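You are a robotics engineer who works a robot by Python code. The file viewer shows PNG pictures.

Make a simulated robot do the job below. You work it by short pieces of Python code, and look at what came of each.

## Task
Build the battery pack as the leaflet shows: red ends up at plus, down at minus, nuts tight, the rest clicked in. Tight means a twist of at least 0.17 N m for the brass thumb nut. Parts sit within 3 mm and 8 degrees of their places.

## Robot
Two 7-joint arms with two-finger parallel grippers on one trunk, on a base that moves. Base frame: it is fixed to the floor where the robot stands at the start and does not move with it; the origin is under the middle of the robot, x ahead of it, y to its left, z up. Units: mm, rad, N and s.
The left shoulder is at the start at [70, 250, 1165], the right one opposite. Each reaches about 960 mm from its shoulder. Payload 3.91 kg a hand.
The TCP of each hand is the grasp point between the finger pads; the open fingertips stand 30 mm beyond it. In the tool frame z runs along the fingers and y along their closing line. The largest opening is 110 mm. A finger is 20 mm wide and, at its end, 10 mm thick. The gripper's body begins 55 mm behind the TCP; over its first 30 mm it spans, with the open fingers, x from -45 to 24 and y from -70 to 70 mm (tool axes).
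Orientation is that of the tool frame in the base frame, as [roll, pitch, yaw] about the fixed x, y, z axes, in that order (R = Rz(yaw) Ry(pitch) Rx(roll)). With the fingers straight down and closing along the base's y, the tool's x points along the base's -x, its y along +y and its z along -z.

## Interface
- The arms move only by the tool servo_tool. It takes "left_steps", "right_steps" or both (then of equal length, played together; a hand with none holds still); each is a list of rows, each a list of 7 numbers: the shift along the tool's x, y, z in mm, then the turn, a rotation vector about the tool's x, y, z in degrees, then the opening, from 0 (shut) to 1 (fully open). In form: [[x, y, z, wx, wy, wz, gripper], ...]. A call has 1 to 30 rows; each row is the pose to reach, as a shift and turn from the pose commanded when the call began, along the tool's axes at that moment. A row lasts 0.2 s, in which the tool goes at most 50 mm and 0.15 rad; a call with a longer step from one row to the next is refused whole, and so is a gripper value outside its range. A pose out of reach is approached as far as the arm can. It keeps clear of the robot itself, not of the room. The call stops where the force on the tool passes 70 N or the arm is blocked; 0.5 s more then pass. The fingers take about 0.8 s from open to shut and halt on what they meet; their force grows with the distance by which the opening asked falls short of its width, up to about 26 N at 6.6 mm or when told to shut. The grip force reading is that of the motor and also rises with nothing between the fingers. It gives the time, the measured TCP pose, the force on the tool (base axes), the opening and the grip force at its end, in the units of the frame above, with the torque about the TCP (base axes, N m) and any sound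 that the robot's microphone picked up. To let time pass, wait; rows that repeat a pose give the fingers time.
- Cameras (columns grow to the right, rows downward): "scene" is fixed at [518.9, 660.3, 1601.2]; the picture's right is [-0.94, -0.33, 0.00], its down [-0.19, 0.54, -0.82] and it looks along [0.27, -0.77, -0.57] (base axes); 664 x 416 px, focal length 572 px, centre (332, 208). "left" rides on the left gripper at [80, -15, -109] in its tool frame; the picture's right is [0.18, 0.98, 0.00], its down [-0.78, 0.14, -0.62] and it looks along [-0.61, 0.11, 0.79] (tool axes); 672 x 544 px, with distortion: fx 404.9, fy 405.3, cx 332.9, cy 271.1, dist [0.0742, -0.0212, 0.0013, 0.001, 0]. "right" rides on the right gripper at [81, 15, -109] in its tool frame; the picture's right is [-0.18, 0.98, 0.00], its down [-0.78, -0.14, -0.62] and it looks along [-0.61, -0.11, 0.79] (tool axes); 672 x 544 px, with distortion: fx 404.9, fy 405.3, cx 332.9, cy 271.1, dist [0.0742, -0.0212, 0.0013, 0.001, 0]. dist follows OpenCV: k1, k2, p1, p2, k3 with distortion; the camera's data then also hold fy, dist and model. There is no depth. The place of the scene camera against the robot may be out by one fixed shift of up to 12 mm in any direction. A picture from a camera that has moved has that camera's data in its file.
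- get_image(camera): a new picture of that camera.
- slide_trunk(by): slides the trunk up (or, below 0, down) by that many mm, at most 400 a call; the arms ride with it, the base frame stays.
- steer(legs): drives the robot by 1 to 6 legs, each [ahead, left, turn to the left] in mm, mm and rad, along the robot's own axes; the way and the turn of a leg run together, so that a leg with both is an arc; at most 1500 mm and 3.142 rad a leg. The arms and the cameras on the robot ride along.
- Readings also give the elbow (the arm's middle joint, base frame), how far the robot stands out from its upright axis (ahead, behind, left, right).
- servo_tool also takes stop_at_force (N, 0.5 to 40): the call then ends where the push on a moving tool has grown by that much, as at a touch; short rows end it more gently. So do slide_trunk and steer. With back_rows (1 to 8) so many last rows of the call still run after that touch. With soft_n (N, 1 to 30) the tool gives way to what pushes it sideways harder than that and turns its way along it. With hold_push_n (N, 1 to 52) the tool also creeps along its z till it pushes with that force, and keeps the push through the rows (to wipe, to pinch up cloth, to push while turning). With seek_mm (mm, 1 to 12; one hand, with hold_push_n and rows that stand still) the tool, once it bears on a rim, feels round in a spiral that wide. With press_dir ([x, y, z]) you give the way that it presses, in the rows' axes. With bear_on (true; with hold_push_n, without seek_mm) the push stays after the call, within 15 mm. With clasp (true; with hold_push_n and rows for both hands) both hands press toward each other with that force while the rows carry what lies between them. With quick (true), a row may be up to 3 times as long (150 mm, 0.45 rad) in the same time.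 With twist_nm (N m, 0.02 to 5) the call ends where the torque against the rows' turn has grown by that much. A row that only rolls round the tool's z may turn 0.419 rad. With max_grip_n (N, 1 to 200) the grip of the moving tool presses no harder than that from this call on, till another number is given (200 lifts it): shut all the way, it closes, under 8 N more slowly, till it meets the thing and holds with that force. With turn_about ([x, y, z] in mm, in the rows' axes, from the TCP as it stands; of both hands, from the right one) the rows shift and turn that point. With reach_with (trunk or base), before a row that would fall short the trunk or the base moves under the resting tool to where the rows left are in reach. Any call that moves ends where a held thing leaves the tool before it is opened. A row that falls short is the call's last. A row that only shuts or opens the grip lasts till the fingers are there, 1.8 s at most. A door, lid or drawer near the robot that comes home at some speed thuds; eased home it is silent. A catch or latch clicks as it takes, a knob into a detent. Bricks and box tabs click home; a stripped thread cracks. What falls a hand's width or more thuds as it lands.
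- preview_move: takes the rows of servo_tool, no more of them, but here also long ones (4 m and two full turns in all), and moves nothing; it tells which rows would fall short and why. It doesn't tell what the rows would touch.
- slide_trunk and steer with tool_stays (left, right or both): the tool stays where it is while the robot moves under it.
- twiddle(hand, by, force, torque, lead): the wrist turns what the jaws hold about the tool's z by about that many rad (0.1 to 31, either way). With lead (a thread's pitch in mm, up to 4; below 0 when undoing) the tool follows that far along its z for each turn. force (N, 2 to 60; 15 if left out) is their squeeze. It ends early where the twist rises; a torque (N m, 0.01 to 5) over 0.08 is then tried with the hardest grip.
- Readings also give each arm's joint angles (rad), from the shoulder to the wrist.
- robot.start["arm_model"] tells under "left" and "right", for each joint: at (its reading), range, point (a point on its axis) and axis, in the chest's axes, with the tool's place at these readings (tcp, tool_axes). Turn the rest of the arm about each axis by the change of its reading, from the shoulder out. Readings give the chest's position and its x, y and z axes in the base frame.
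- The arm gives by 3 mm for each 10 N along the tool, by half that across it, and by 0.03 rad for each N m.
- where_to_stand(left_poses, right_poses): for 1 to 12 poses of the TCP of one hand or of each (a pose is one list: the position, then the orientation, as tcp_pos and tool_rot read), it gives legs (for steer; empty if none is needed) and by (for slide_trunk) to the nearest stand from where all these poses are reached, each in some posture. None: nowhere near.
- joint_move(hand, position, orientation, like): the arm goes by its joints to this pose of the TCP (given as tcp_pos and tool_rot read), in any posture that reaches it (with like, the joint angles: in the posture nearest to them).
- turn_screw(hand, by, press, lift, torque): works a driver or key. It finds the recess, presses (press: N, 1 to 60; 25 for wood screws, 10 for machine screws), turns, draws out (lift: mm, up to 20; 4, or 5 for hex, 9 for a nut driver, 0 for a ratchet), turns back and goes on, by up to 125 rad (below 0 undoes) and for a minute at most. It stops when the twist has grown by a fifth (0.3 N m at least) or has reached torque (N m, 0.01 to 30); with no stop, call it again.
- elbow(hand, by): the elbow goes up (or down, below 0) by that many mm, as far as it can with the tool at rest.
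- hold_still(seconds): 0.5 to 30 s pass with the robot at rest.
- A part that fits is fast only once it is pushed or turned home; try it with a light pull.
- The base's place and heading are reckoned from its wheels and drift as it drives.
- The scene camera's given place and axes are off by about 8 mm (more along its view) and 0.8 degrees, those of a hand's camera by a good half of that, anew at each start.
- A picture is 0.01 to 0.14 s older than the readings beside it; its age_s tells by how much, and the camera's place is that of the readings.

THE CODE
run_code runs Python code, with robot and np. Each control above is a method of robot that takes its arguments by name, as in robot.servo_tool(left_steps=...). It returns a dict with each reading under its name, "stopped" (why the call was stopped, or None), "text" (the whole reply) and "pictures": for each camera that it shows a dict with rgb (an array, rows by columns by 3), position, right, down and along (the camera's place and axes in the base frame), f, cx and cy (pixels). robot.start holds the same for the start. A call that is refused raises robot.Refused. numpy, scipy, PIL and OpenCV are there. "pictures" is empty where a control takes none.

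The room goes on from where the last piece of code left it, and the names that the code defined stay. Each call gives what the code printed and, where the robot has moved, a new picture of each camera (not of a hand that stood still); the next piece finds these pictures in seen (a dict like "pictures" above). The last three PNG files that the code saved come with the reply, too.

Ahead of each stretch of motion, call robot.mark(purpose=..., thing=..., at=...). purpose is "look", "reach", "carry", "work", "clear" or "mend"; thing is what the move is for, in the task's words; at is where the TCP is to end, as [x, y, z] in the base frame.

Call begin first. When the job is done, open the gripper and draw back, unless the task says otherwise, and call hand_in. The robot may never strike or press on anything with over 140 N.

Request:
begin()

```text
The code runs in /workdir/runs/start0.
time: 0.0
left_tcp_pos: [500.8, -27.1, 1103.3]
left_tool_rot: [-3.141, 0.0, 3.141]
left_wrist_force: [0.4, 0.7, 0.6]
left_ft_torque: [0.01, 0.0, -0.02]
left_opening: 110.0
left_grasp_force: 0.1
left_joint angles: [1.855, 0.279, -1.553, 1.751, -1.288, 1.614, -1.66]
left_elbow: [446.1, 341.0, 1273.9]
right_tcp_pos: [373.5, -491.1, 1144.4]
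right_tool_rot: [3.141, -0.001, 3.139]
right_wrist_force: [-0.7, -0.4, -0.5]
right_ft_torque: [0.02, 0.0, -0.01]
right_opening: 110.0
right_grasp_force: 0.0
right_joint angles: [0.616, 1.709, -0.187, 2.096, -1.246, 1.88, -2.621]
right_elbow: [56.8, -645.2, 1218.4]
trunk travel left (down, up): [-600.0, 340.0]
robot x, y, heading: [2.7, 2.6, 0.006]
stands out: [545.0, 290.0, 397.0, 725.0]
chest position: [3.7, -2.1, 1164.3]
chest axes: [[1.0, 0.0, -0.003], [0.0, 1.0, 0.0018], [0.003, -0.0018, 1.0]]
at 0 s; pictures: scene, right, left
```

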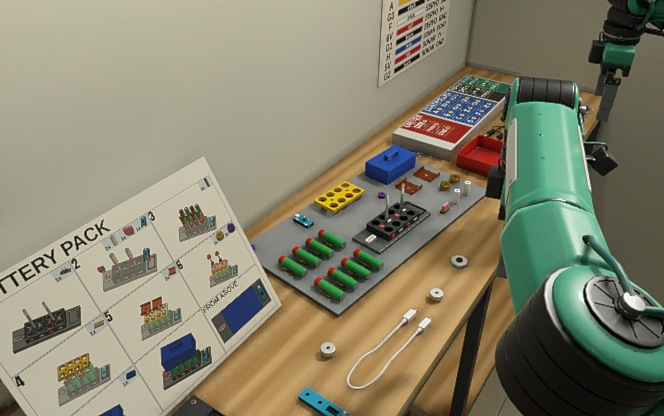

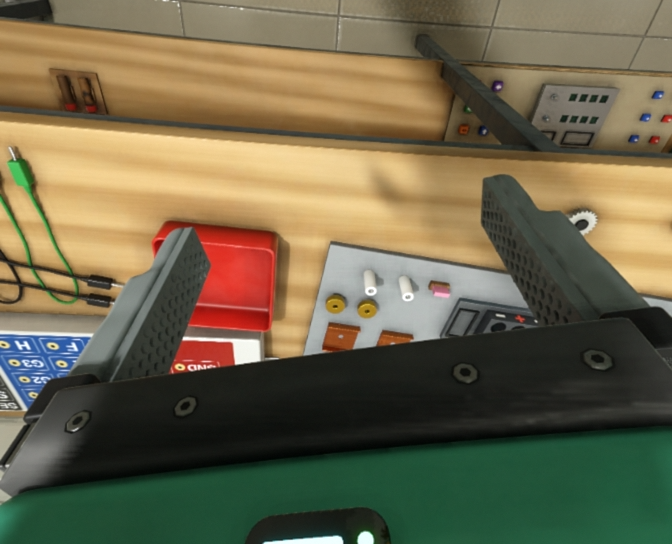

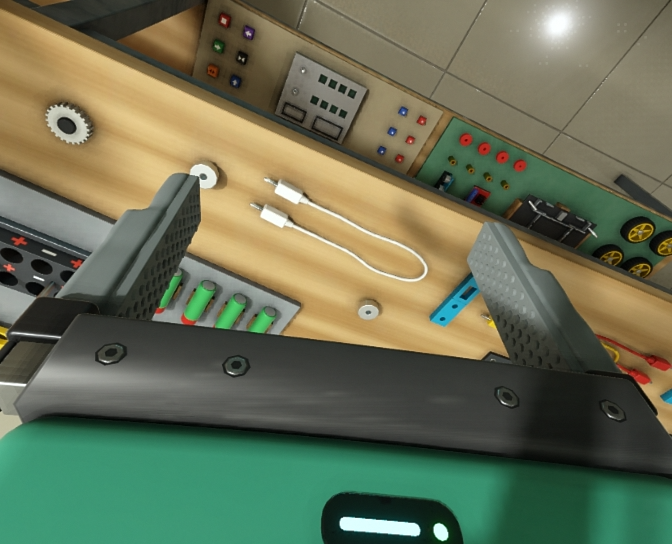

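```python
import numpy as np, cv2, os
from PIL import Image
print(robot.start.keys())
for k,v in robot.start.items():
    if k not in('pictures','text'): print(k, v)
P=robot.start['pictures']
for c in P:
    print(c,{k:(v if k!='rgb' else v.shape) for k,v in P[c].items()})
def crop(rgb,box,s,name):
    x0,y0,x1,y1=box
    im=Image.fromarray(rgb).crop(box).resize((int((x1-x0)*s),int((y1-y0)*s)),Image.LANCZOS)
    im.save(name)
crop(P['scene']['rgb'],(0,140,300,416),4,'a.png')
crop(P['scene']['rgb'],(240,130,510,330),5,'b.png')
```

```text
dict_keys(['stopped', 'text', 'time', 'left_tcp_pos', 'left_tool_rot', 'left_wrist_force', 'left_ft_torque', 'left_opening', 'left_grasp_force', 'left_joint angles', 'left_elbow', 'right_tcp_pos', 'right_tool_rot', 'right_wrist_force', 'right_ft_torque', 'right_opening', 'right_grasp_force', 'right_joint angles', 'right_elbow', 'trunk travel left (down, up)', 'robot x, y, heading', 'stands out', 'chest position', 'chest axes', 'pictures', 'arm_model'])
stopped None
time 0.0
left_tcp_pos [500.8, -27.1, 1103.3]
left_tool_rot [-3.141, 0.0, 3.141]
left_wrist_force [0.4, 0.7, 0.6]
left_ft_torque [0.01, 0.0, -0.02]
left_opening 110.0
left_grasp_force 0.1
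left_joint angles [1.855, 0.279, -1.553, 1.751, -1.288, 1.614, -1.66]
left_elbow [446.1, 341.0, 1273.9]
right_tcp_pos [373.5, -491.1, 1144.4]
right_tool_rot [3.141, -0.001, 3.139]
right_wrist_force [-0.7, -0.4, -0.5]
right_ft_torque [0.02, 0.0, -0.01]
right_opening 110.0
right_grasp_force 0.0
right_joint angles [0.616, 1.709, -0.187, 2.096, -1.246, 1.88, -2.621]
right_elbow [56.8, -645.2, 1218.4]
trunk travel left (down, up) [-600.0, 340.0]
robot x, y, heading [2.7, 2.6, 0.006]
stands out [545.0, 290.0, 397.0, 725.0]
chest position [3.7, -2.1, 1164.3]
chest axes [[1.0, 0.0, -0.003], [0.0, 1.0, 0.0018], [0.003, -0.0018, 1.0]]
arm_model {'left': {'at': [1.85494, 0.27838, -1.55247, 1.75109, -1.28753, 1.61408, -1.65946], 'range': [[-1.15192, 2.96706], [-0.40143, 2.56563], [-2.56563, 2.56563], [0.03491, 2.51327], [-2.86234, 2.86234], [-2.00713, 2.00713], [-3.00197, 3.00197]], 'point': [[66.5, 176.5, 0.2], [66.5, 252.1, 0.1], [177.1, 285.1, 32.7], [440.5, 342.9, 110.8], [470.1, 227.1, 122.0], [492.4, -23.2, 133.8], [492.7, -23.4, 78.8]], 'axis': [[0.0, -1.0, 0.0018], [-0.2833, 0.0017, 0.959], [-0.9221, -0.2753, -0.2719], [0.288, -0.0193, -0.9574], [-0.0887, 0.995, -0.0467], [0.996, 0.0891, 0.006], [-0.0063, 0.0029, 1.0]], 'slides': [False, False, False, False, False, False, False], 'tcp': [493.6, -23.8, -56.2], 'tool_axes': [[-1.0, -0.0006, -0.0063], [-0.0005, 1.0, -0.0029], [0.0063, -0.0029, -1.0]]}, 'right': {'at': [0.61523, 1.70798, -0.1871, 2.09527, -1.24617, 1.8792, -2.62148], 'range': [[-1.15192, 2.96706], [-0.40143, 2.56563], [-2.56563, 2.56563], [0.03491, 2.51327], [-2.86234, 2.86234], [-2.00713, 2.00713], [-3.00197, 3.00197]], 'point': [[66.5, -172.3, 0.8], [66.5, -247.9, 1.0], [57.0, -366.8, 14.6], [52.9, -644.6, 54.7], [158.3, -605.8, 97.1], [366.0, -486.4, 174.1],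 [366.2, -486.5, 119.1]], 'axis': [[0.0, -1.0, 0.0018], [-0.8149, -0.001, -0.5796], [-0.0793, -0.9904, 0.1133], [-0.4125, 0.136, 0.9007], [0.8252, 0.4746, 0.3063], [-0.4972, 0.8676, -0.0047], [0.0049, -0.0026, -1.0]], 'slides': [False, False, False, False, False, False, False], 'tcp': [366.9, -486.9, -15.9], 'tool_axes': [[-1.0, -0.0002, -0.0049], [-0.0002, 1.0, -0.0026], [0.0049, -0.0026, -1.0]]}}
scene {'position': array([ 518.9,  660.3, 1601.2]), 'right': array([-0.9426, -0.334 ,  0.    ]), 'down': array([-0.192 ,  0.5418, -0.8183]), 'along': array([ 0.2733, -0.7713, -0.5748]), 'f': 571.5, 'cx': 332.0, 'cy': 208.0, 'age_s': 0.097, 'rgb': (416, 664, 3)}
right {'position': array([ 293.4, -476.3, 1254.2]), 'right': array([0.1774, 0.9841, 0.0012]), 'down': array([ 0.7769, -0.1407,  0.6138]), 'along': array([ 0.6043, -0.1079, -0.7895]), 'f': 404.9, 'cx': 332.9, 'cy': 271.1, 'fy': 405.3, 'dist': array([ 0.0742, -0.0212,  0.0013,  0.001 ,  0.    ]), 'model': 'radial', 'age_s': 0.089, 'rgb': (544, 672, 3)}
left {'position': array([ 422. ,  -43.1, 1213.9]), 'right': array([-0.1796,  0.9837,  0.0011]), 'down': array([0.7757, 0.141 , 0.6152]), 'along': array([ 0.605 ,  0.1113, -0.7884]), 'f': 404.9, 'cx': 332.9, 'cy': 271.1, 'fy': 405.3, 'dist': array([ 0.0742, -0.0212,  0.0013,  0.001 ,  0.    ]), 'model': 'radial', 'age_s': 0.112, 'rgb': (544, 672, 3)}
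at 0 s; pictures: a.png, b.png
```

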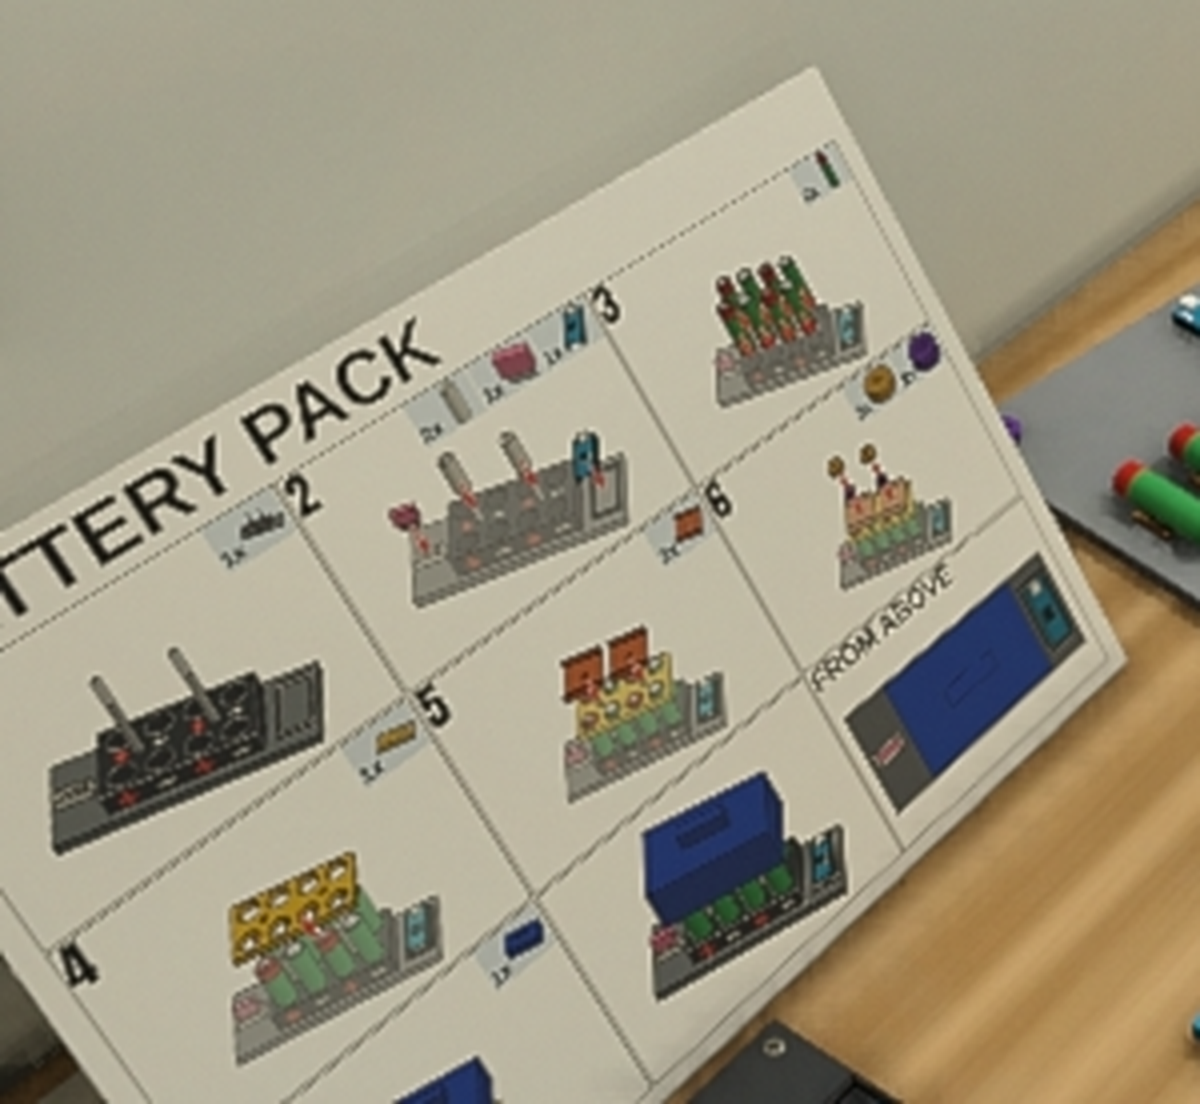

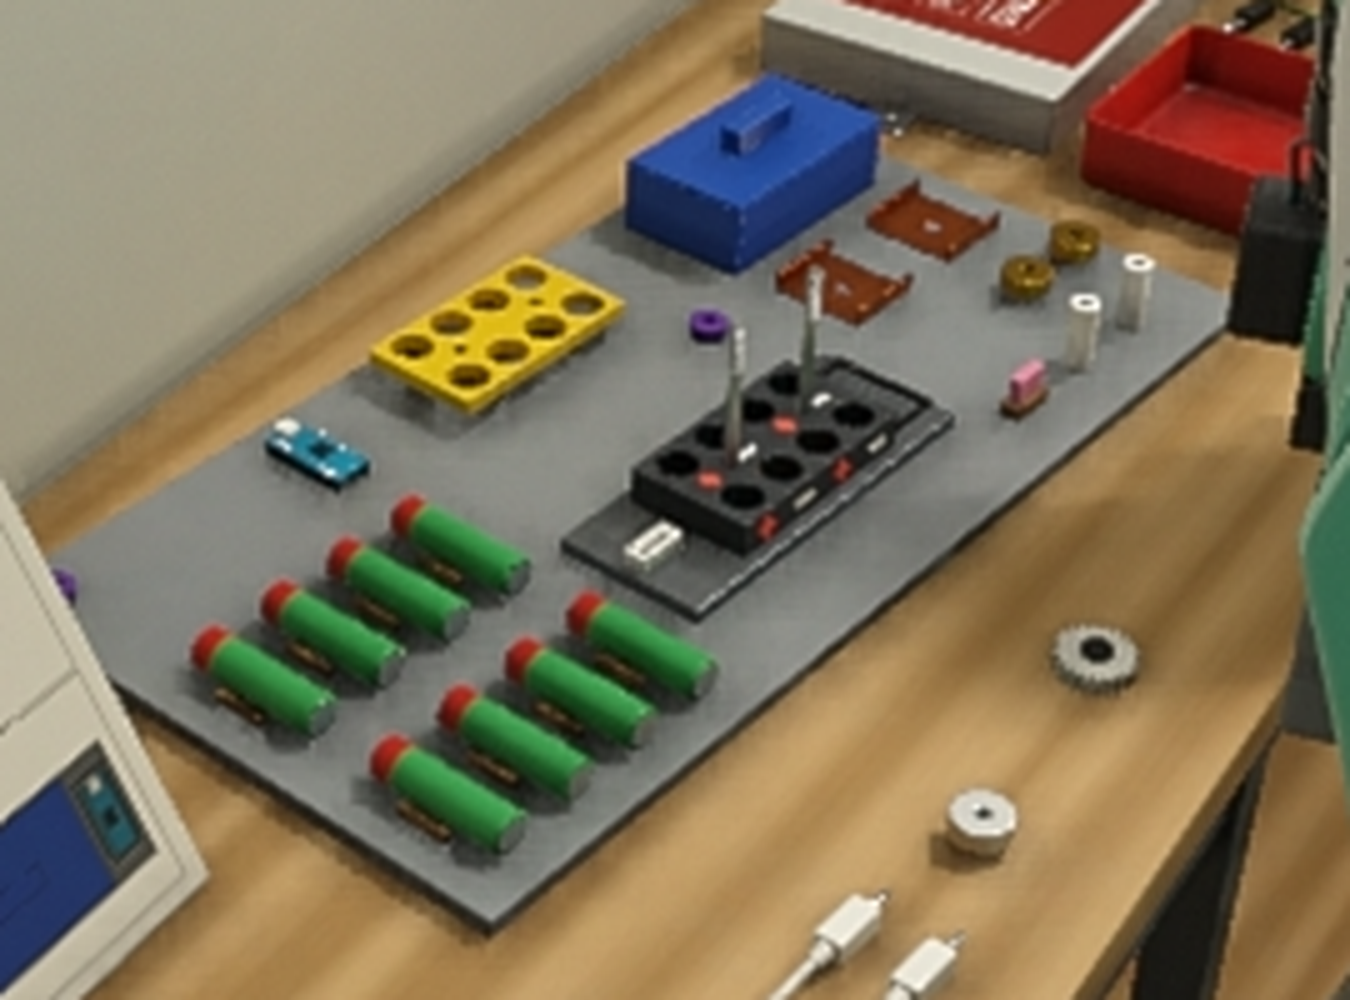

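```python
from scipy.spatial.transform import Rotation as Rot
def avg(cam,n=8):
    ims=[robot.get_image(camera=cam)['pictures'][cam] for i in range(n)]
    p=dict(ims[-1]); p['rgb']=np.mean([i['rgb'].astype(float) for i in ims],0).round().astype(np.uint8)
    return p
def ray(p,u,v):
    if 'dist' in p:
        K=np.array([[p['f'],0,p['cx']],[0,p['fy'],p['cy']],[0,0,1]])
        x,y=cv2.undistortPoints(np.array([[[u,v]]],float),K,np.array(p['dist']))[0,0]
    else: x,y=(u-p['cx'])/p['f'],(v-p['cy'])/p['f']
    d=x*p['right']+y*p['down']+p['along']
    return np.array(p['position']),d/np.linalg.norm(d)
def onz(p,u,v,z):
    o,d=ray(p,u,v); return o+d*(z-o[2])/d[2]
def proj(p,X):
    X=np.atleast_2d(np.array(X,float))-p['position']
    c=np.stack([X@p['right'],X@p['down'],X@p['along']],1)
    if 'dist' in p:
        K=np.array([[p['f'],0,p['cx']],[0,p['fy'],p['cy']],[0,0,1]])
        return cv2.projectPoints(c,np.zeros(3),np.zeros(3),K,np.array(p['dist']))[0][:,0]
    return np.stack([p['cx']+p['f']*c[:,0]/c[:,2],p['cy']+p['f']*c[:,1]/c[:,2]],1)
def tri(obs):
    A=np.zeros((3,3));b=np.zeros(3);rs=[]
    for p,u,v in obs:
        o,d=ray(p,u,v);M=np.eye(3)-np.outer(d,d);A+=M;b+=M@o;rs.append((o,M))
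    X=np.linalg.solve(A,b)
    return X,[round(float(np.linalg.norm(M@(X-o))),1) for o,M in rs]
S0=avg('scene',12);L0=avg('left',6);R0=avg('right',6)
Image.fromarray(S0['rgb']).save('/workdir/S0.png')
crop(S0['rgb'],(90,160,240,290),9,'a.png')
crop(R0['rgb'],(280,220,560,370),5,'b.png')
crop(L0['rgb'],(0,80,400,340),3.5,'c.png')
```

```text
at 0 s; pictures: a.png, b.png, c.png
```

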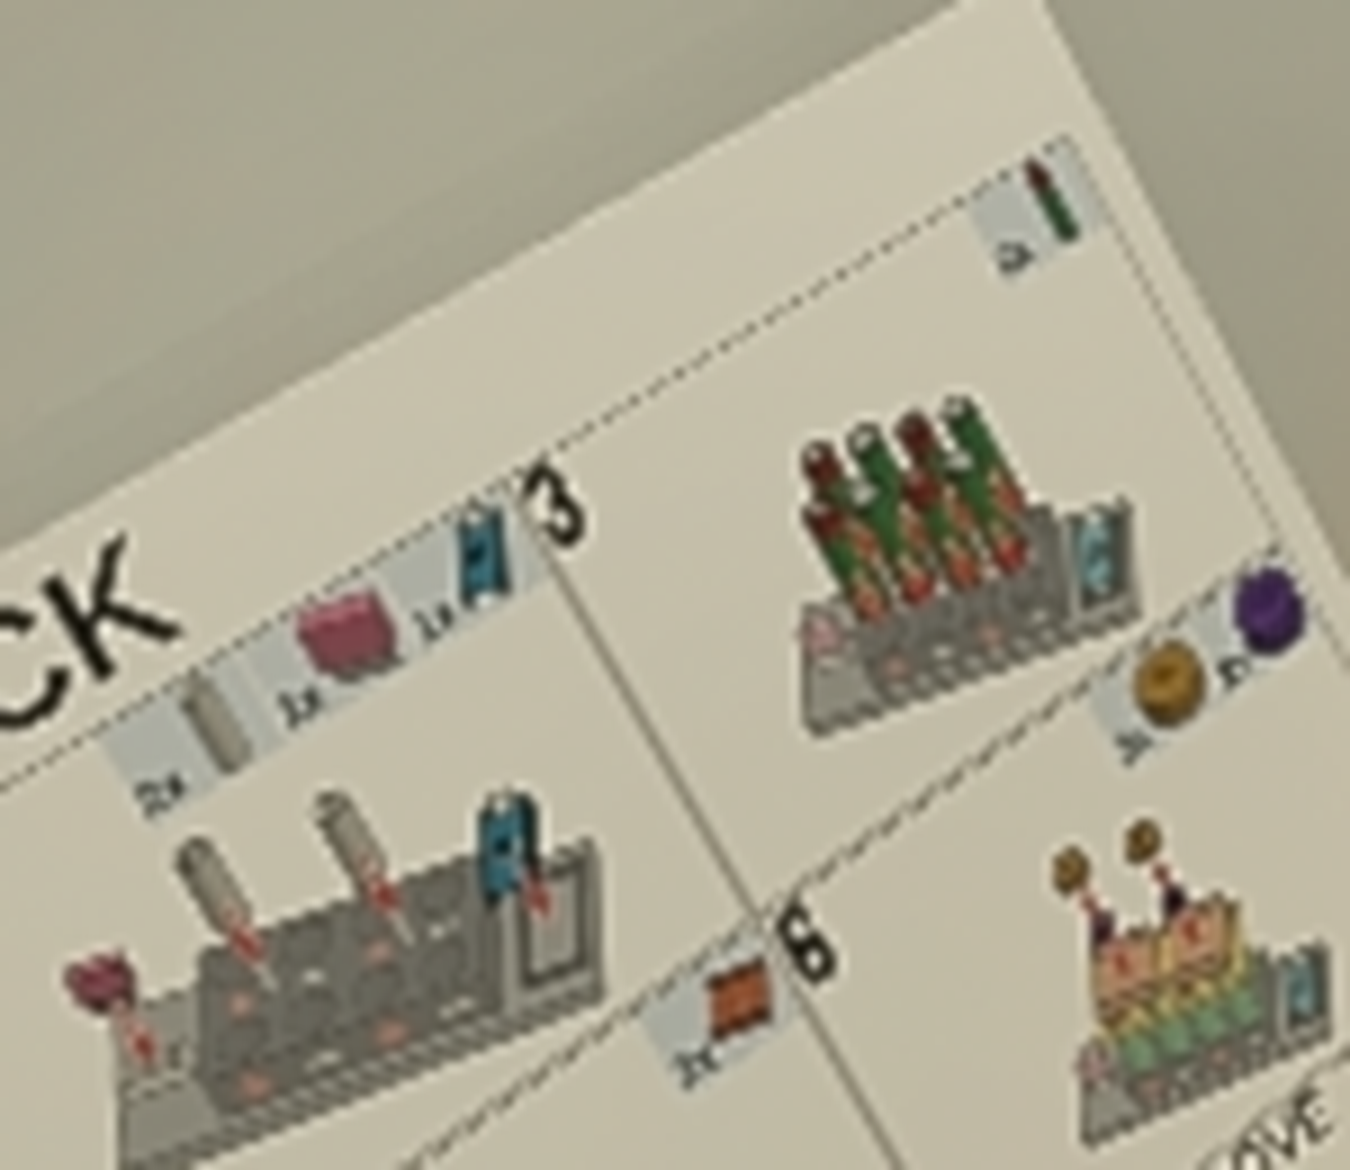

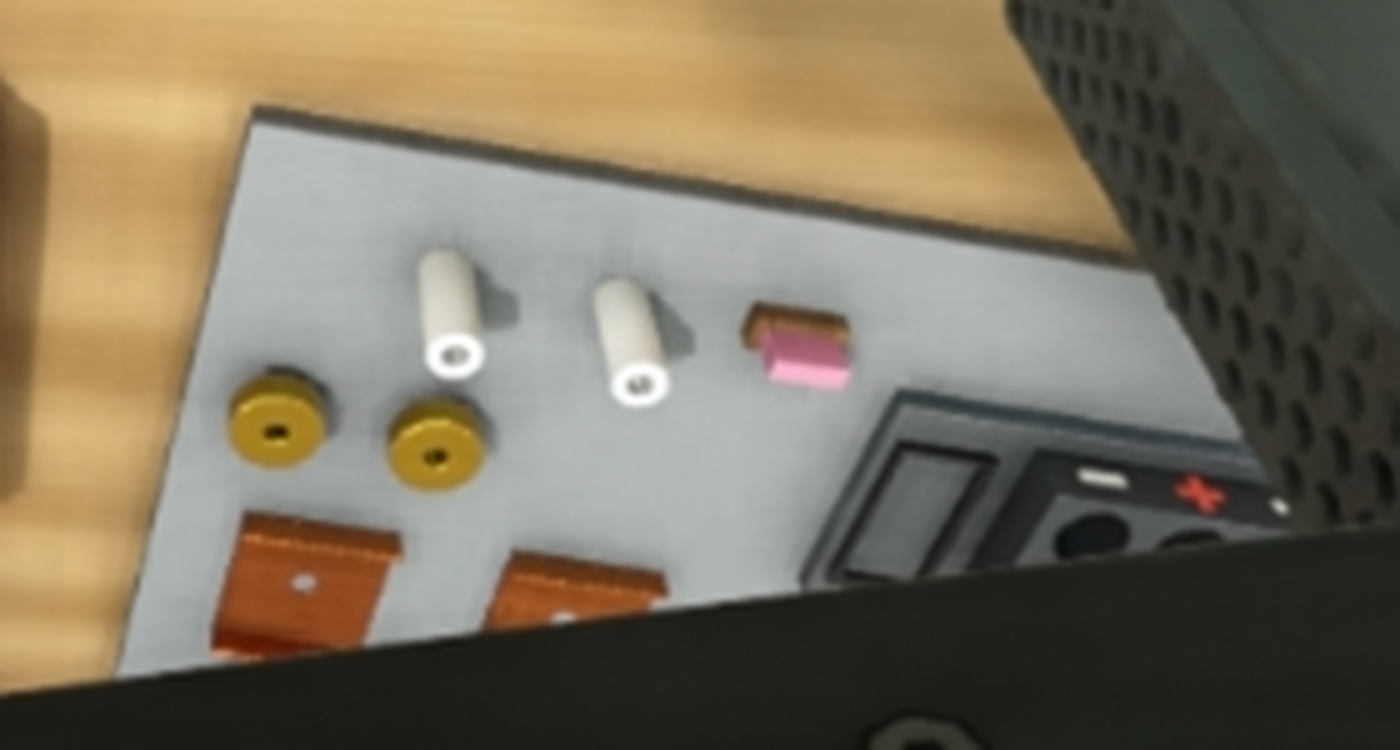

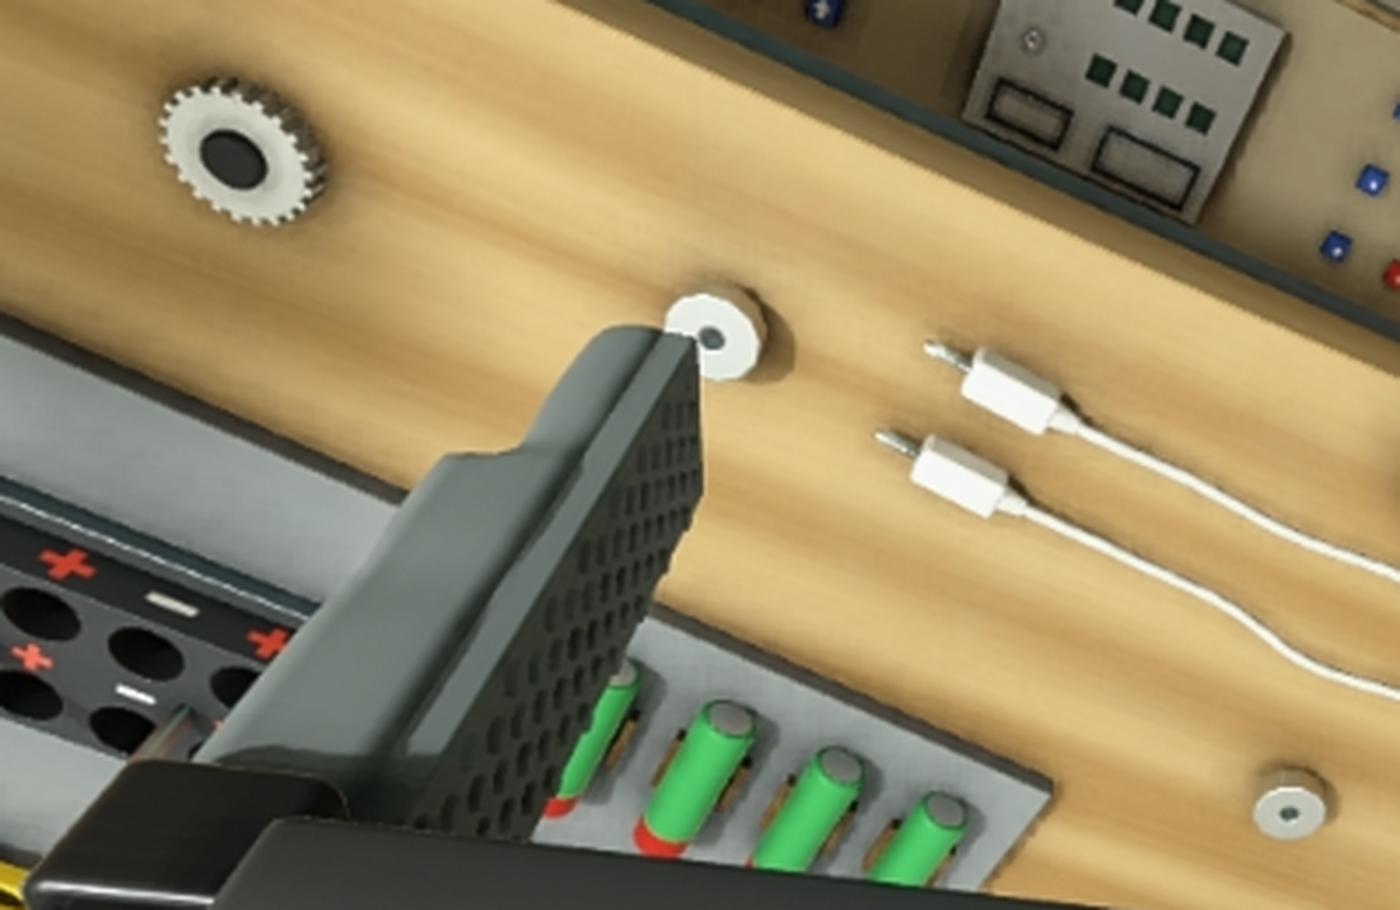

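```python
def sb(x,y): return (S0,240+x/5-.5,130+y/5-.5)
def lc(x,y): return (L0,x/3.5-.5,80+y/3.5-.5)
def rb(x,y): return (R0,280+x/5-.5,220+y/5-.5)
F={'gear':[sb(1097,651),lc(233,159)],'wheel':[sb(984,813),lc(711,338)],'w2':[(S0,327.5,347),lc(1289,813)],'matc':[sb(490,920),lc(1050,795)],
'sl1':[sb(1138,263),rb(454,355)],'sl2':[sb(1085,302),rb(639,385)],'n1':[sb(1073,233),rb(277,432)],'n2':[sb(1026,268),rb(434,457)],
'pl1':[sb(932,226),rb(303,582)],'plus':[sb(843,469),lc(66,565),rb(1199,493)],'plustop':[sb(785,425),lc(32,657)],'fuse':[sb(1027,369),rb(808,377)]}
for k in F: print(k,*[np.round(a,1) for a in tri(F[k])])
print(tri([lc(66,565),rb(1199,493)]))
```

```text
gear [ 572.3 -234.   873.9] [1.4 1.4]
wheel [ 596.4 -128.1  874. ] [1.4 1.4]
w2 [740.4  56.9 867.7] [0.4 0.4]
matc [750.2 -23.2 864.6] [1. 1.]
sl1 [ 598.2 -486.6  898.4] [2.5 2.5]
sl2 [ 615.5 -445.6  898.2] [2.2 2.2]
n1 [ 633.2 -534.1  878.9] [1.9 1.9]
n2 [ 648.9 -496.5  878.4] [2. 2.]
pl1 [ 701.2 -538.8  866.1] [1.9 1.9]
plus [ 695.1 -305.6  879.1] [4.6 5.7 3.3]
plustop [ 716.2 -303.6  898.1] [1.6 1.6]
fuse [ 632.6 -404.5  884.4] [2.2 2.2]
(array([ 703.22410433, -305.46847225,  871.98214375]), [0.7, 0.7])
at 0 s; pictures: none, as the robot has not moved
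```

```python
def topview(p,z,x0,x1,y0,y1,s,name,grid=50,ang=0,org=(0,0)):
    # picture: up = +x, left = +y (in a frame turned by ang about org)
    H=int((x1-x0)*s);W=int((y1-y0)*s)
    xs=x1-np.arange(H)/s; ys=y1-np.arange(W)/s
    X,Y=np.meshgrid(xs,ys,indexing='ij')
    c,sn=np.cos(ang),np.sin(ang)
    Xb=org[0]+c*X-sn*Y; Yb=org[1]+sn*X+c*Y
    Pn=np.stack([Xb.ravel(),Yb.ravel(),np.full(X.size,z)],1)-p['position']
    cx,cy,cz=Pn@p['right'],Pn@p['down'],Pn@p['along']
    x,y=cx/cz,cy/cz
    if 'dist' in p:
        k1,k2,p1,p2,k3=p['dist'];r2=x*x+y*y;f=1+k1*r2+k2*r2*r2
        x,y=x*f+2*p1*x*y+p2*(r2+2*x*x),y*f+p1*(r2+2*y*y)+2*p2*x*y
        x[r2>1.6]=9
    u=(p['cx']+p['f']*x).reshape(H,W).astype(np.float32);v=(p['cy']+p.get('fy',p['f'])*y).reshape(H,W).astype(np.float32)
    im=cv2.remap(p['rgb'],u,v,cv2.INTER_CUBIC)
    if grid:
        ov=im.copy()
        for gx in np.arange(np.ceil(x0/grid)*grid,x1,grid):
            r=int(round((x1-gx)*s));cv2.line(ov,(0,r),(W,r),(0,255,255),1);cv2.putText(im,'%d'%gx,(2,r-2),0,0.45,(255,0,255),1);cv2.putText(ov,'%d'%gx,(2,r-2),0,0.45,(255,0,255),1)
        for gy in np.arange(np.ceil(y0/grid)*grid,y1,grid):
            r=int(round((y1-gy)*s));cv2.line(ov,(r,0),(r,H),(0,255,255),1);cv2.putText(im,'%d'%gy,(r+2,12),0,0.45,(255,0,255),1);cv2.putText(ov,'%d'%gy,(r+2,12),0,0.45,(255,0,255),1)
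        im=cv2.addWeighted(im,.7,ov,.3,0)
    if name: Image.fromarray(im).save(name)
    return im
topview(S0,864,400,1150,-750,350,1.3,'a.png');
for n,(x,y) in dict(c1=(490,920),c2=(1232,303),c3=(45,560),b1=(698,608),b2=(953,415),b3=(563,543)).items(): print(n,onz(*sb(x,y),864 if n[0]=='c' else 869).round(1))
print(onz(R0,*rb(250,123)[1:],864))
```

```text
c1 [751.3 -24.7 864. ]
c2 [ 553.1 -518.6  864. ]
c3 [ 992.1 -157.4  864. ]
b1 [ 727.3 -211.6  869. ]
b2 [ 657.5 -378.2  869. ]
b3 [ 791.5 -233.8  869. ]
[ 552.33948744 -526.48217113  864.        ]
at 0 s; pictures: a.png
```

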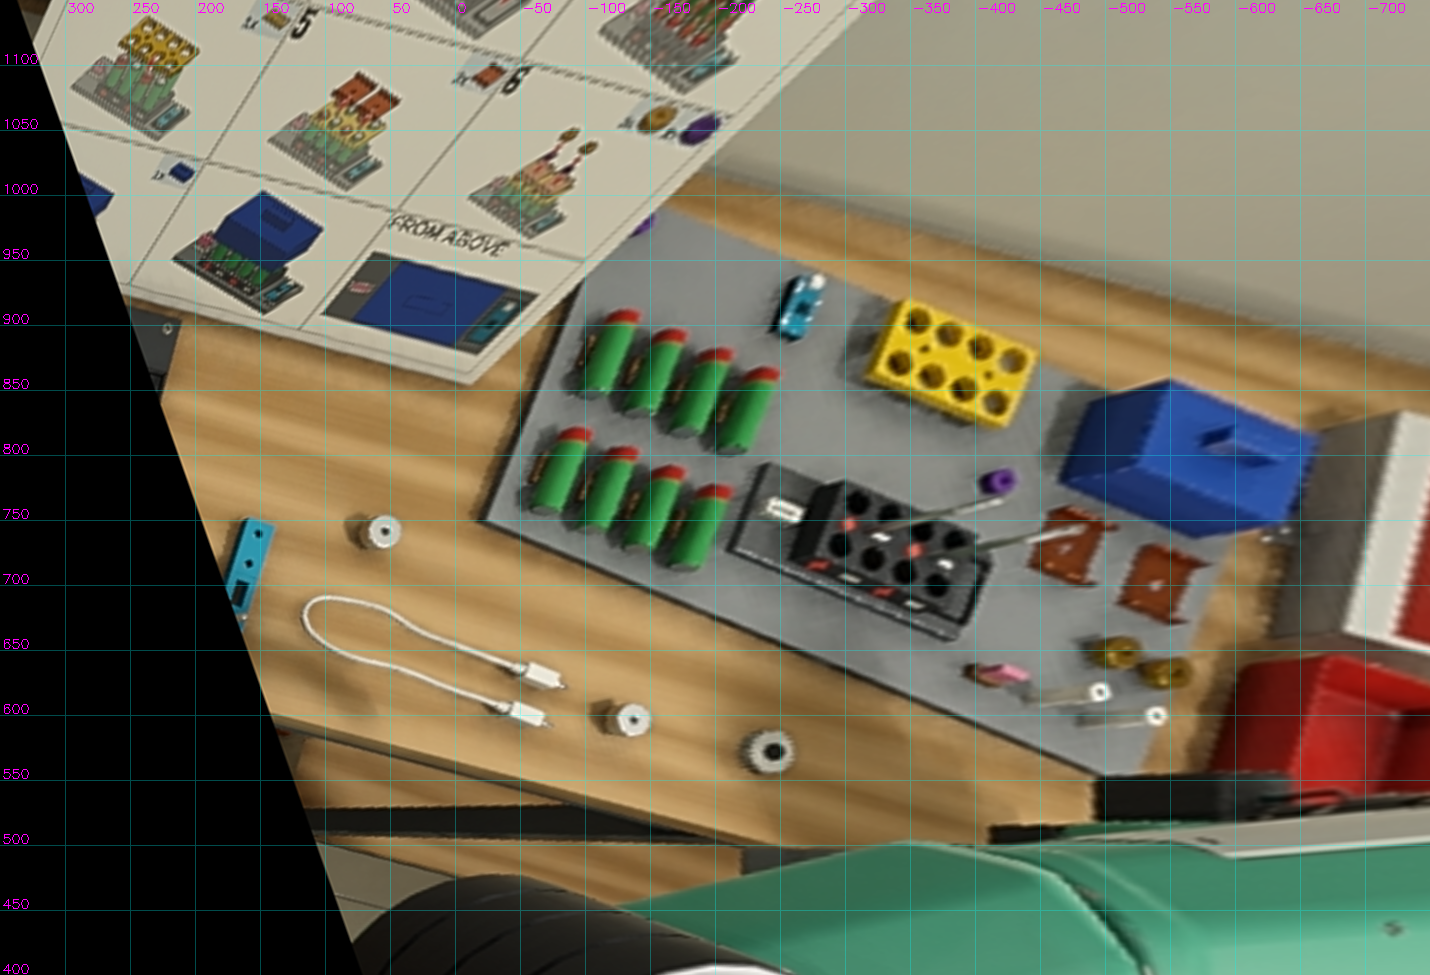

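```python
np.set_printoptions(suppress=True,precision=2,linewidth=150)
print('holes')
for x,y in [(743,495),(781,467),(818,440),(853,414),(679,462),(716,435),(752,410),(788,384)]: print(onz(*sb(x,y),893))
print('hole tri',tri([sb(818,440),lc(41,613),rb(1195,553)]),tri([sb(781,467),lc(146,653)]),tri([sb(716,435),lc(125,730)]),tri([sb(853,414),rb(1093,536)]))
for b,t in [((733,457),(739,328)),((807,407),(816,268))]:
    B=onz(*sb(*b),893);o,d=ray(*sb(*t));s=np.dot(B[:2]-o[:2],d[:2])/np.dot(d[:2],d[:2]);print('stud',B,o+s*d)
print('cells')
for r,e in [((390,757),(512,834)),((456,706),(580,780)),((523,659),(644,729)),((586,611),(705,681)),((210,646),(321,718)),((279,600),(390,668)),((346,556),(455,620)),((410,513),(517,575))]:
    print(onz(*sb(*r),877),onz(*sb(*e),877))
print('edge',onz(L0,0,38,859),onz(L0,225,133-100,859),onz(L0,160,0,859),onz(L0,400,186,859),onz(L0,660,318,859),onz(R0,0,112,859),onz(R0,660,162,859))
print('back',onz(S0,250,226,859),onz(S0,466,66,859),onz(S0,360,145,859))
print('leaflet',onz(S0,282,305,859),onz(S0,165,410,859))
crop(S0['rgb'],(240,40,500,260),4,'a.png')
# leaflet rectified
src=np.float32([[208.8,175.2],[277,303.5],[163,411],[73.5,257.5]]);dst=np.float32([[1200,100],[1200,1000],[500,1000],[500,100]])
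Image.fromarray(cv2.warpPerspective(S0['rgb'],cv2.getPerspectiveTransform(src,dst),(1300,1100),flags=cv2.INTER_LANCZOS4)).save('b.png')
```

```text
holes
[ 722.73 -259.48  893.  ]
[ 712.82 -283.44  893.  ]
[ 702.86 -307.21  893.  ]
[ 693.27 -330.6   893.  ]
[ 753.75 -272.64  893.  ]
[ 744.31 -296.33  893.  ]
[ 734.64 -319.07  893.  ]
[ 724.91 -343.11  893.  ]
hole tri (array([ 706.69, -309.23,  888.39]), [4.0, 5.3, 2.9]) (array([ 710.43, -274.98,  897.33]), [1.8, 1.8]) (array([ 741.76, -288.24,  896.54]), [2.2, 2.2]) (array([ 695.17, -337.2 ,  889.3 ]), [1.2, 1.2])
stud [ 733.46 -283.56  893.  ] [ 734.52 -283.32  957.74]
stud [ 713.01 -329.08  893.  ] [ 714.14 -328.86  963.45]
cells
[809.7 -79.4 877. ] [753.65 -55.79 877.  ]
[ 796.1 -114.6  877. ] [739.09 -91.14 877.  ]
[ 780.76 -149.24  877.  ] [ 724.8 -126.   877. ]
[ 766.46 -185.4   877.  ] [ 710.49 -160.32  877.  ]
[ 898.74 -115.72  877.  ] [842.08 -91.04 877.  ]
[ 884.17 -151.01  877.  ] [ 827.66 -126.93  877.  ]
[ 869.27 -186.3   877.  ] [ 813.68 -162.74  877.  ]
[ 854.69 -221.99  877.  ] [ 799.61 -197.87  877.  ]
edge [ 522.48 -275.77  859.  ] [ 486.17 -113.34  859.  ] [ 474.87 -158.74  859.  ] [581.97  51.34 859.  ] [693.91 396.28 859.  ] [ 359.39 -797.96  859.  ] [ 518.69 -187.9   859.  ]
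back [1016.32 -212.57  859.  ] [  718.68 -1306.17   859.  ] [ 899.17 -637.56  859.  ]
leaflet [854.99 -15.79 859.  ] [931.97 246.09 859.  ]
at 0 s; pictures: a.png, b.png
```

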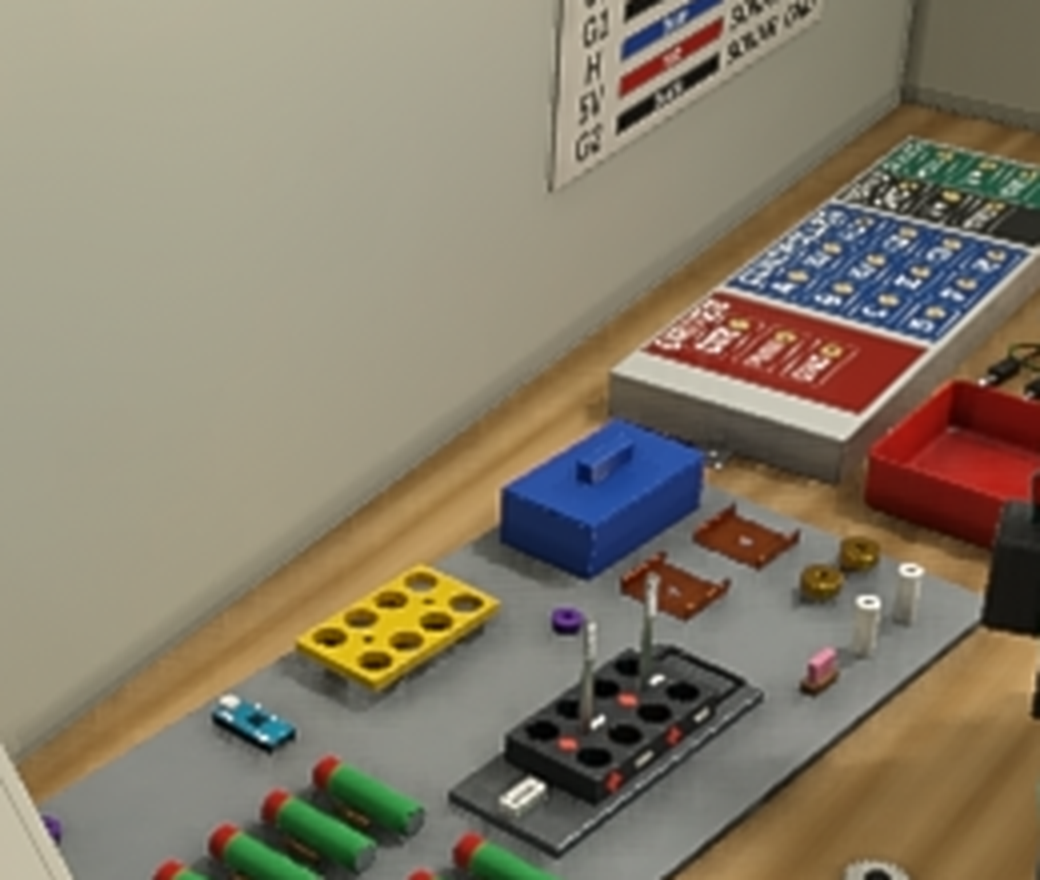

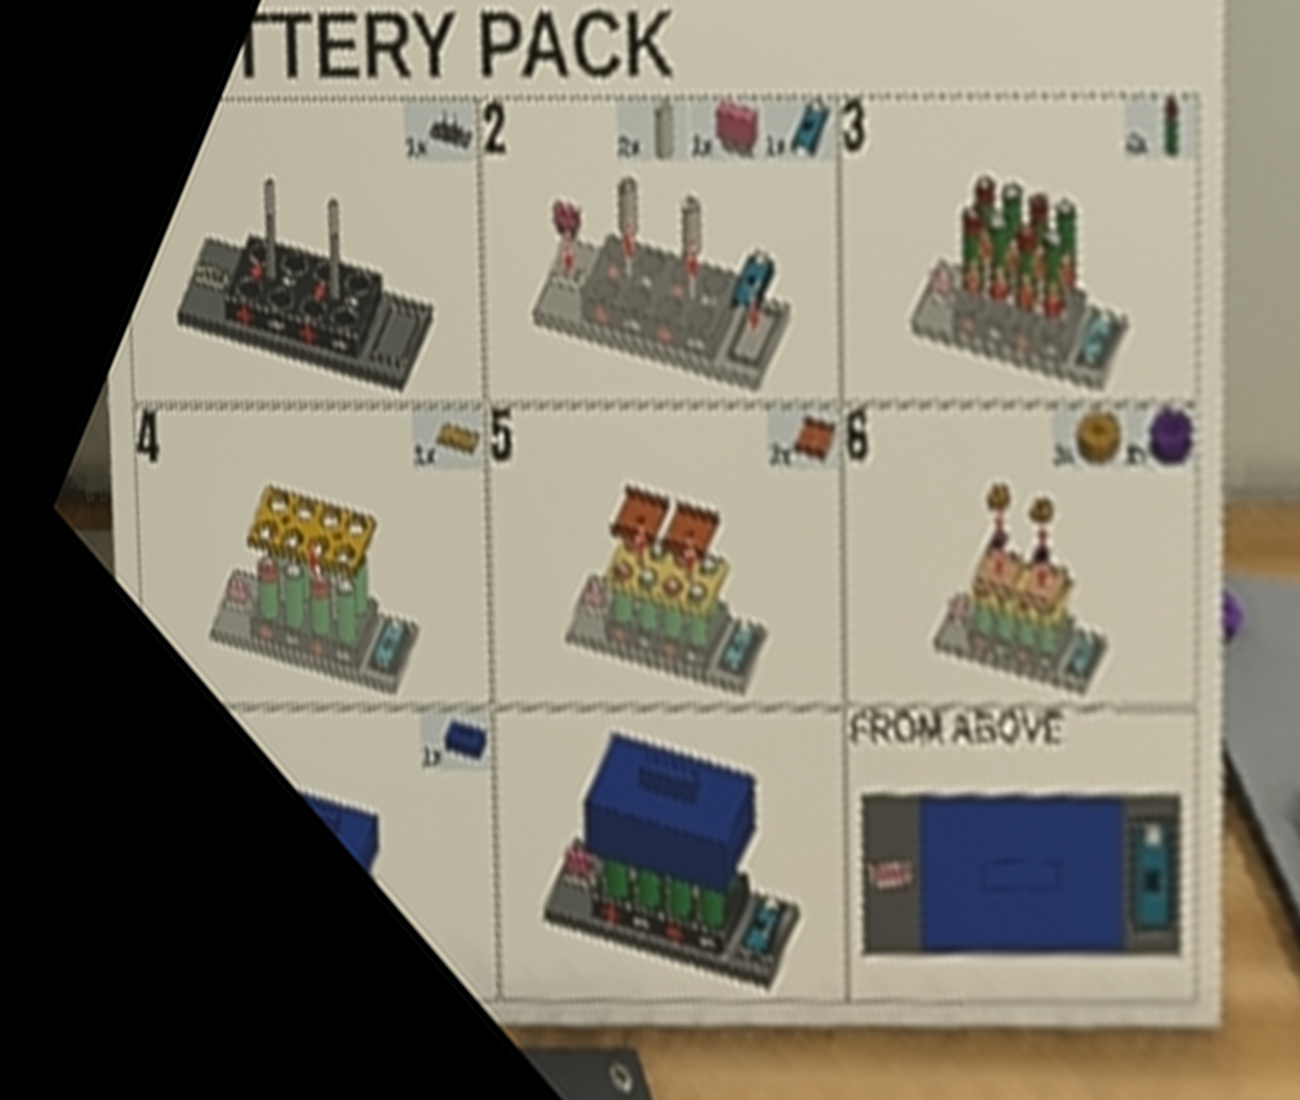

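```python
from scipy.optimize import least_squares
AM=robot.start['arm_model']
def fk(h,q):
    m=AM[h];R=np.eye(3);t=np.zeros(3);pts=[]
    for i in range(7):
        a=np.array(m['axis'][i]);a=a/np.linalg.norm(a);p=np.array(m['point'][i]);pts.append(R@p+t)
        Ri=Rot.from_rotvec(a*(q[i]-m['at'][i])).as_matrix()
        t=R@(p-Ri@p)+t;R=R@Ri
    return R@np.array(m['tcp'])+t,R@np.array(m['tool_axes']).T,np.array(pts)
def ik(h,pos,R,q0,w=0.3):
    lo,hi=np.array(AM[h]['range']).T;lo=lo+.05;hi=hi-.05
    def f(q):
        p,Rr,_=fk(h,q);return np.r_[p-pos,300*Rot.from_matrix(Rr.T@R).as_rotvec(),w*(q-q0)]
    s=least_squares(f,np.clip(q0,lo+1e-3,hi-1e-3),bounds=(lo,hi),max_nfev=60)
    return s.x,np.linalg.norm(s.fun[:6])
def Rz(d): return Rot.from_euler('z',d,degrees=True).as_matrix()
def Ry(d): return Rot.from_euler('y',d,degrees=True).as_matrix()
def Rx(d): return Rot.from_euler('x',d,degrees=True).as_matrix()
DOWN=np.diag([-1.,1,-1])
def ori(yaw,tilt=0,roll=0):  # tilt>0: fingers point along +x of the yawed frame
    return Rz(yaw)@Ry(-tilt)@DOWN@Rz(roll)
nb=np.array([.967,-.254,0]);tb=np.array([.254,.967,0])
# leaflet top right corner
o,d=ray(S0,204,156);c=np.array([855,-15.8,859]);e=np.array([77,262,0])/273.;s=np.dot(c-o,e)/np.dot(d,e);X=o+s*d;print('leaflet top',X,X@nb,X@tb)
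MY=-22.3
tests={'L':[('farpick1',[803,-77,877],ori(MY,-45)),('farpick4',[760,-182,877],ori(MY,-45)),('nearpick1',[848,-93,877],ori(MY,45)),('nearpick1r',[848,-93,877],ori(MY,45,180)),
('front1',[723,-259,935],ori(MY,45)),('front4',[693,-331,935],ori(MY,45)),('back1',[754,-273,935],ori(MY,-45)),('back4',[725,-343,935],ori(MY,-45)),('back3r',[735,-319,935],ori(MY,-45,180)),
('washer',[975,-140,866],ori(MY,20)),('board',[912,-258,868],ori(MY)),('boardp',[695,-372,872],ori(MY))],
'R':[('sleeve',[598,-487,885],ori(MY)),('fuse',[758,-245,875],ori(MY)),('spacer',[860,-365,875],ori(MY)),('cover',[790,-520,905],ori(MY)),('nut',[733,-283,950],ori(MY))]}
for (n_,t_,hd,dz) in [(170,-90,-14.7,0),(190,-130,-14.7,60),(190,-130,-22,60)]:
    B=n_*nb+t_*tb;C=B+[0,0,1164.3+dz];Rb=Rz(hd);print('stand',B,hd,dz)
    for H,h in(('L','left'),('R','right')):
        q0=np.array([1.2,1.2,-1.0,1.4,-1.2,1.3,-1.8]) if 0 else np.array(AM[h]['at'])
        for nm,p,R in tests[H]:
            p=np.array(p)-25*R[:,2]
            q,er=ik(h,Rb.T@(p-C),Rb.T@R,q0);el=fk(h,q)[2][3]
            print(' ',H,nm,q,round(er,1),el.round())
```

```text
leaflet top [1003.2   -59.35 1118.39] 985.1671647801896 197.41665033572698
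stand [ 141.53 -130.21    0.  ] -14.7 0
  L farpick1 [ 1.56  0.26 -2.08  0.8  -0.95  1.96 -2.8 ] 0.0 [457. 340. -12.]
  L farpick4 [ 1.52  0.12 -1.96  0.78 -0.95  1.96 -2.63] 0.0 [465. 280. -28.]
  L nearpick1 [ 1.56  0.84 -1.93  1.91 -2.53  0.91 -1.75] 0.0 [348. 537. -10.]
  L nearpick1r [ 1.2   0.87 -1.47  1.91 -2.55  1.06  1.13] 0.0 [322. 544. -97.]
  L front1 [ 1.67  0.42 -1.9   2.04 -2.44  1.3  -1.42] 0.0 [438. 397.  31.]
  L front4 [ 1.79  0.17 -2.    1.93 -2.33  1.26 -1.26] 0.0 [456. 302.  78.]
  L back1 [ 1.68 -0.19 -2.52  0.54 -0.35  1.96 -2.75] 7.8 [456. 163.  29.]
  L back4 [ 1.65 -0.32 -2.52  0.44 -0.29  1.96 -2.68] 18.7 [443. 116.  16.]
  L back3r [ 1.66 -0.27 -2.52  0.48 -0.31  1.96  0.44] 14.3 [448. 132.  20.]
  L washer [ 1.54  0.46 -1.79  1.1  -1.68  1.05 -2.57] 0.0 [434. 411. -16.]
  L board [ 1.51  0.08 -1.74  0.69 -1.48  1.42 -2.67] 0.0 [466. 265. -27.]
  L boardp [ 1.56  0.04 -1.77  1.3  -1.53  1.38 -2.01] 0.0 [467. 247.  -8.]
  R sleeve [ 0.95  0.77 -0.95  1.93 -1.93  1.86 -2.03] 0.0 [ 317. -515. -162.]
  R fuse [ 1.31  0.13 -1.38  1.31 -1.86  1.65 -1.87] 0.0 [ 453. -282.  -98.]
  R spacer [ 1.29  0.07 -1.13  0.83 -2.06  1.67 -2.34] 0.0 [ 454. -259. -101.]
  R cover [ 1.18  0.42 -0.95  1.18 -2.08  1.83 -2.43] 0.0 [ 415. -396. -128.]
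  R nut [ 1.51  0.27 -1.49  1.47 -1.63  1.63 -1.81] 0.0 [ 457. -334.  -20.]
stand [ 150.71 -173.97    0.  ] -14.7 60
  L farpick1 [ 1.4   0.38 -1.85  0.85 -1.2   1.96 -2.79] 0.0 [439. 381. -68.]
  L farpick4 [ 1.36  0.24 -1.74  0.88 -1.2   1.96 -2.6 ] 0.0 [450. 327. -86.]
  L nearpick1 [ 1.35  0.94 -1.83  1.91 -2.68  0.86 -1.79] 0.0 [312. 563. -60.]
  L nearpick1r [ 0.83  0.91 -1.16  1.91 -2.67  1.01  0.98] 0.0 [ 264.  557. -169.]
  L front1 [ 1.54  0.52 -1.94  2.1  -2.62  1.29 -1.4 ] 0.0 [423. 434. -19.]
  L front4 [ 1.56  0.3  -1.95  2.01 -2.56  1.36 -1.3 ] 0.0 [454. 352. -12.]
  L back1 [ 1.51  0.01 -1.97  0.69 -0.91  1.96 -2.61] 0.0 [465. 237. -33.]
  L back4 [ 1.5  -0.18 -2.08  0.52 -0.77  1.96 -2.6 ] 0.0 [456. 164. -36.]
  L back3r [ 1.5  -0.1  -2.01  0.59 -0.84  1.96  0.55] 0.0 [461. 192. -36.]
  L washer [ 1.47  0.54 -1.83  1.15 -1.72  0.95 -2.56] 0.0 [418. 440. -41.]
  L board [ 1.44  0.2  -1.77  0.84 -1.51  1.33 -2.63] 0.0 [459. 312. -53.]
  L boardp [ 1.49  0.13 -1.83  1.42 -1.61  1.3  -1.97] 0.0 [464. 285. -37.]
  R sleeve [ 0.88  0.71 -1.05  1.95 -2.03  1.77 -1.96] 0.0 [ 316. -497. -189.]
  R fuse [ 1.15  0.03 -1.3   1.25 -2.05  1.66 -1.87] 0.0 [ 434. -242. -157.]
  R spacer [ 1.25  0.03 -1.28  0.81 -1.99  1.55 -2.27] 0.0 [ 449. -240. -117.]
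  R cover [ 1.09  0.38 -0.97  1.23 -2.13  1.76 -2.35] 0.0 [ 406. -382. -164.]
  R nut [ 1.16  0.13 -1.16  1.45 -2.04  1.85 -1.84] 0.0 [ 435. -281. -151.]
stand [ 150.71 -173.97    0.  ] -22 60
  L farpick1 [ 1.37  0.61 -1.75  1.05 -1.24  1.95 -2.69] 0.0 [397. 466. -72.]
  L farpick4 [ 1.34  0.46 -1.71  1.07 -1.18  1.91 -2.5 ] 0.0 [424. 413. -84.]
  L nearpick1 [ 1.34  1.12 -1.85  2.   -2.74  0.86 -1.72] 0.0 [252. 604. -50.]
  L nearpick1r [ 0.88  1.12 -1.29  2.   -2.71  0.95  1.17] 0.0 [ 218.  603. -118.]
  L front1 [ 1.6   0.65 -2.03  2.19 -2.64  1.32 -1.3 ] 0.0 [396. 480.  -0.]
  L front4 [ 1.54  0.45 -1.95  2.1  -2.58  1.43 -1.26] 0.0 [435. 408. -16.]
  L back1 [ 1.44  0.27 -1.74  0.93 -1.06  1.96 -2.44] 0.0 [454. 341. -51.]
  L back4 [ 1.42  0.12 -1.71  0.82 -1.05  1.96 -2.38] 0.0 [461. 280. -60.]
  L back3r [ 1.56  0.13 -2.05  0.87 -0.78  1.84  0.65] 0.0 [465. 287. -12.]
  L washer [ 1.48  0.74 -1.85  1.3  -1.77  0.94 -2.48] 0.0 [372. 509. -32.]
  L board [ 1.46  0.43 -1.78  1.05 -1.53  1.3  -2.52] 0.0 [436. 400. -44.]
  L boardp [ 1.49  0.3  -1.83  1.55 -1.64  1.29 -1.88] 0.0 [453. 353. -33.]
  R sleeve [ 1.    0.57 -1.19  1.84 -2.01  1.74 -1.99] 0.0 [ 364. -448. -178.]
  R fuse [ 1.1  -0.16 -1.22  1.1  -2.18  1.7  -2.  ] 0.0 [ 419. -165. -170.]
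  R spacer [ 1.27 -0.24 -1.21  0.51 -2.08  1.52 -2.43] 0.0 [ 437. -137. -104.]
  R cover [ 1.18  0.21 -1.11  1.06 -2.08  1.69 -2.41] 0.0 [ 436. -314. -139.]
  R nut [ 1.19 -0.03 -1.2   1.32 -2.04  1.81 -1.92] 0.0 [ 440. -216. -139.]
at 0 s; pictures: none, as the robot has not moved
```

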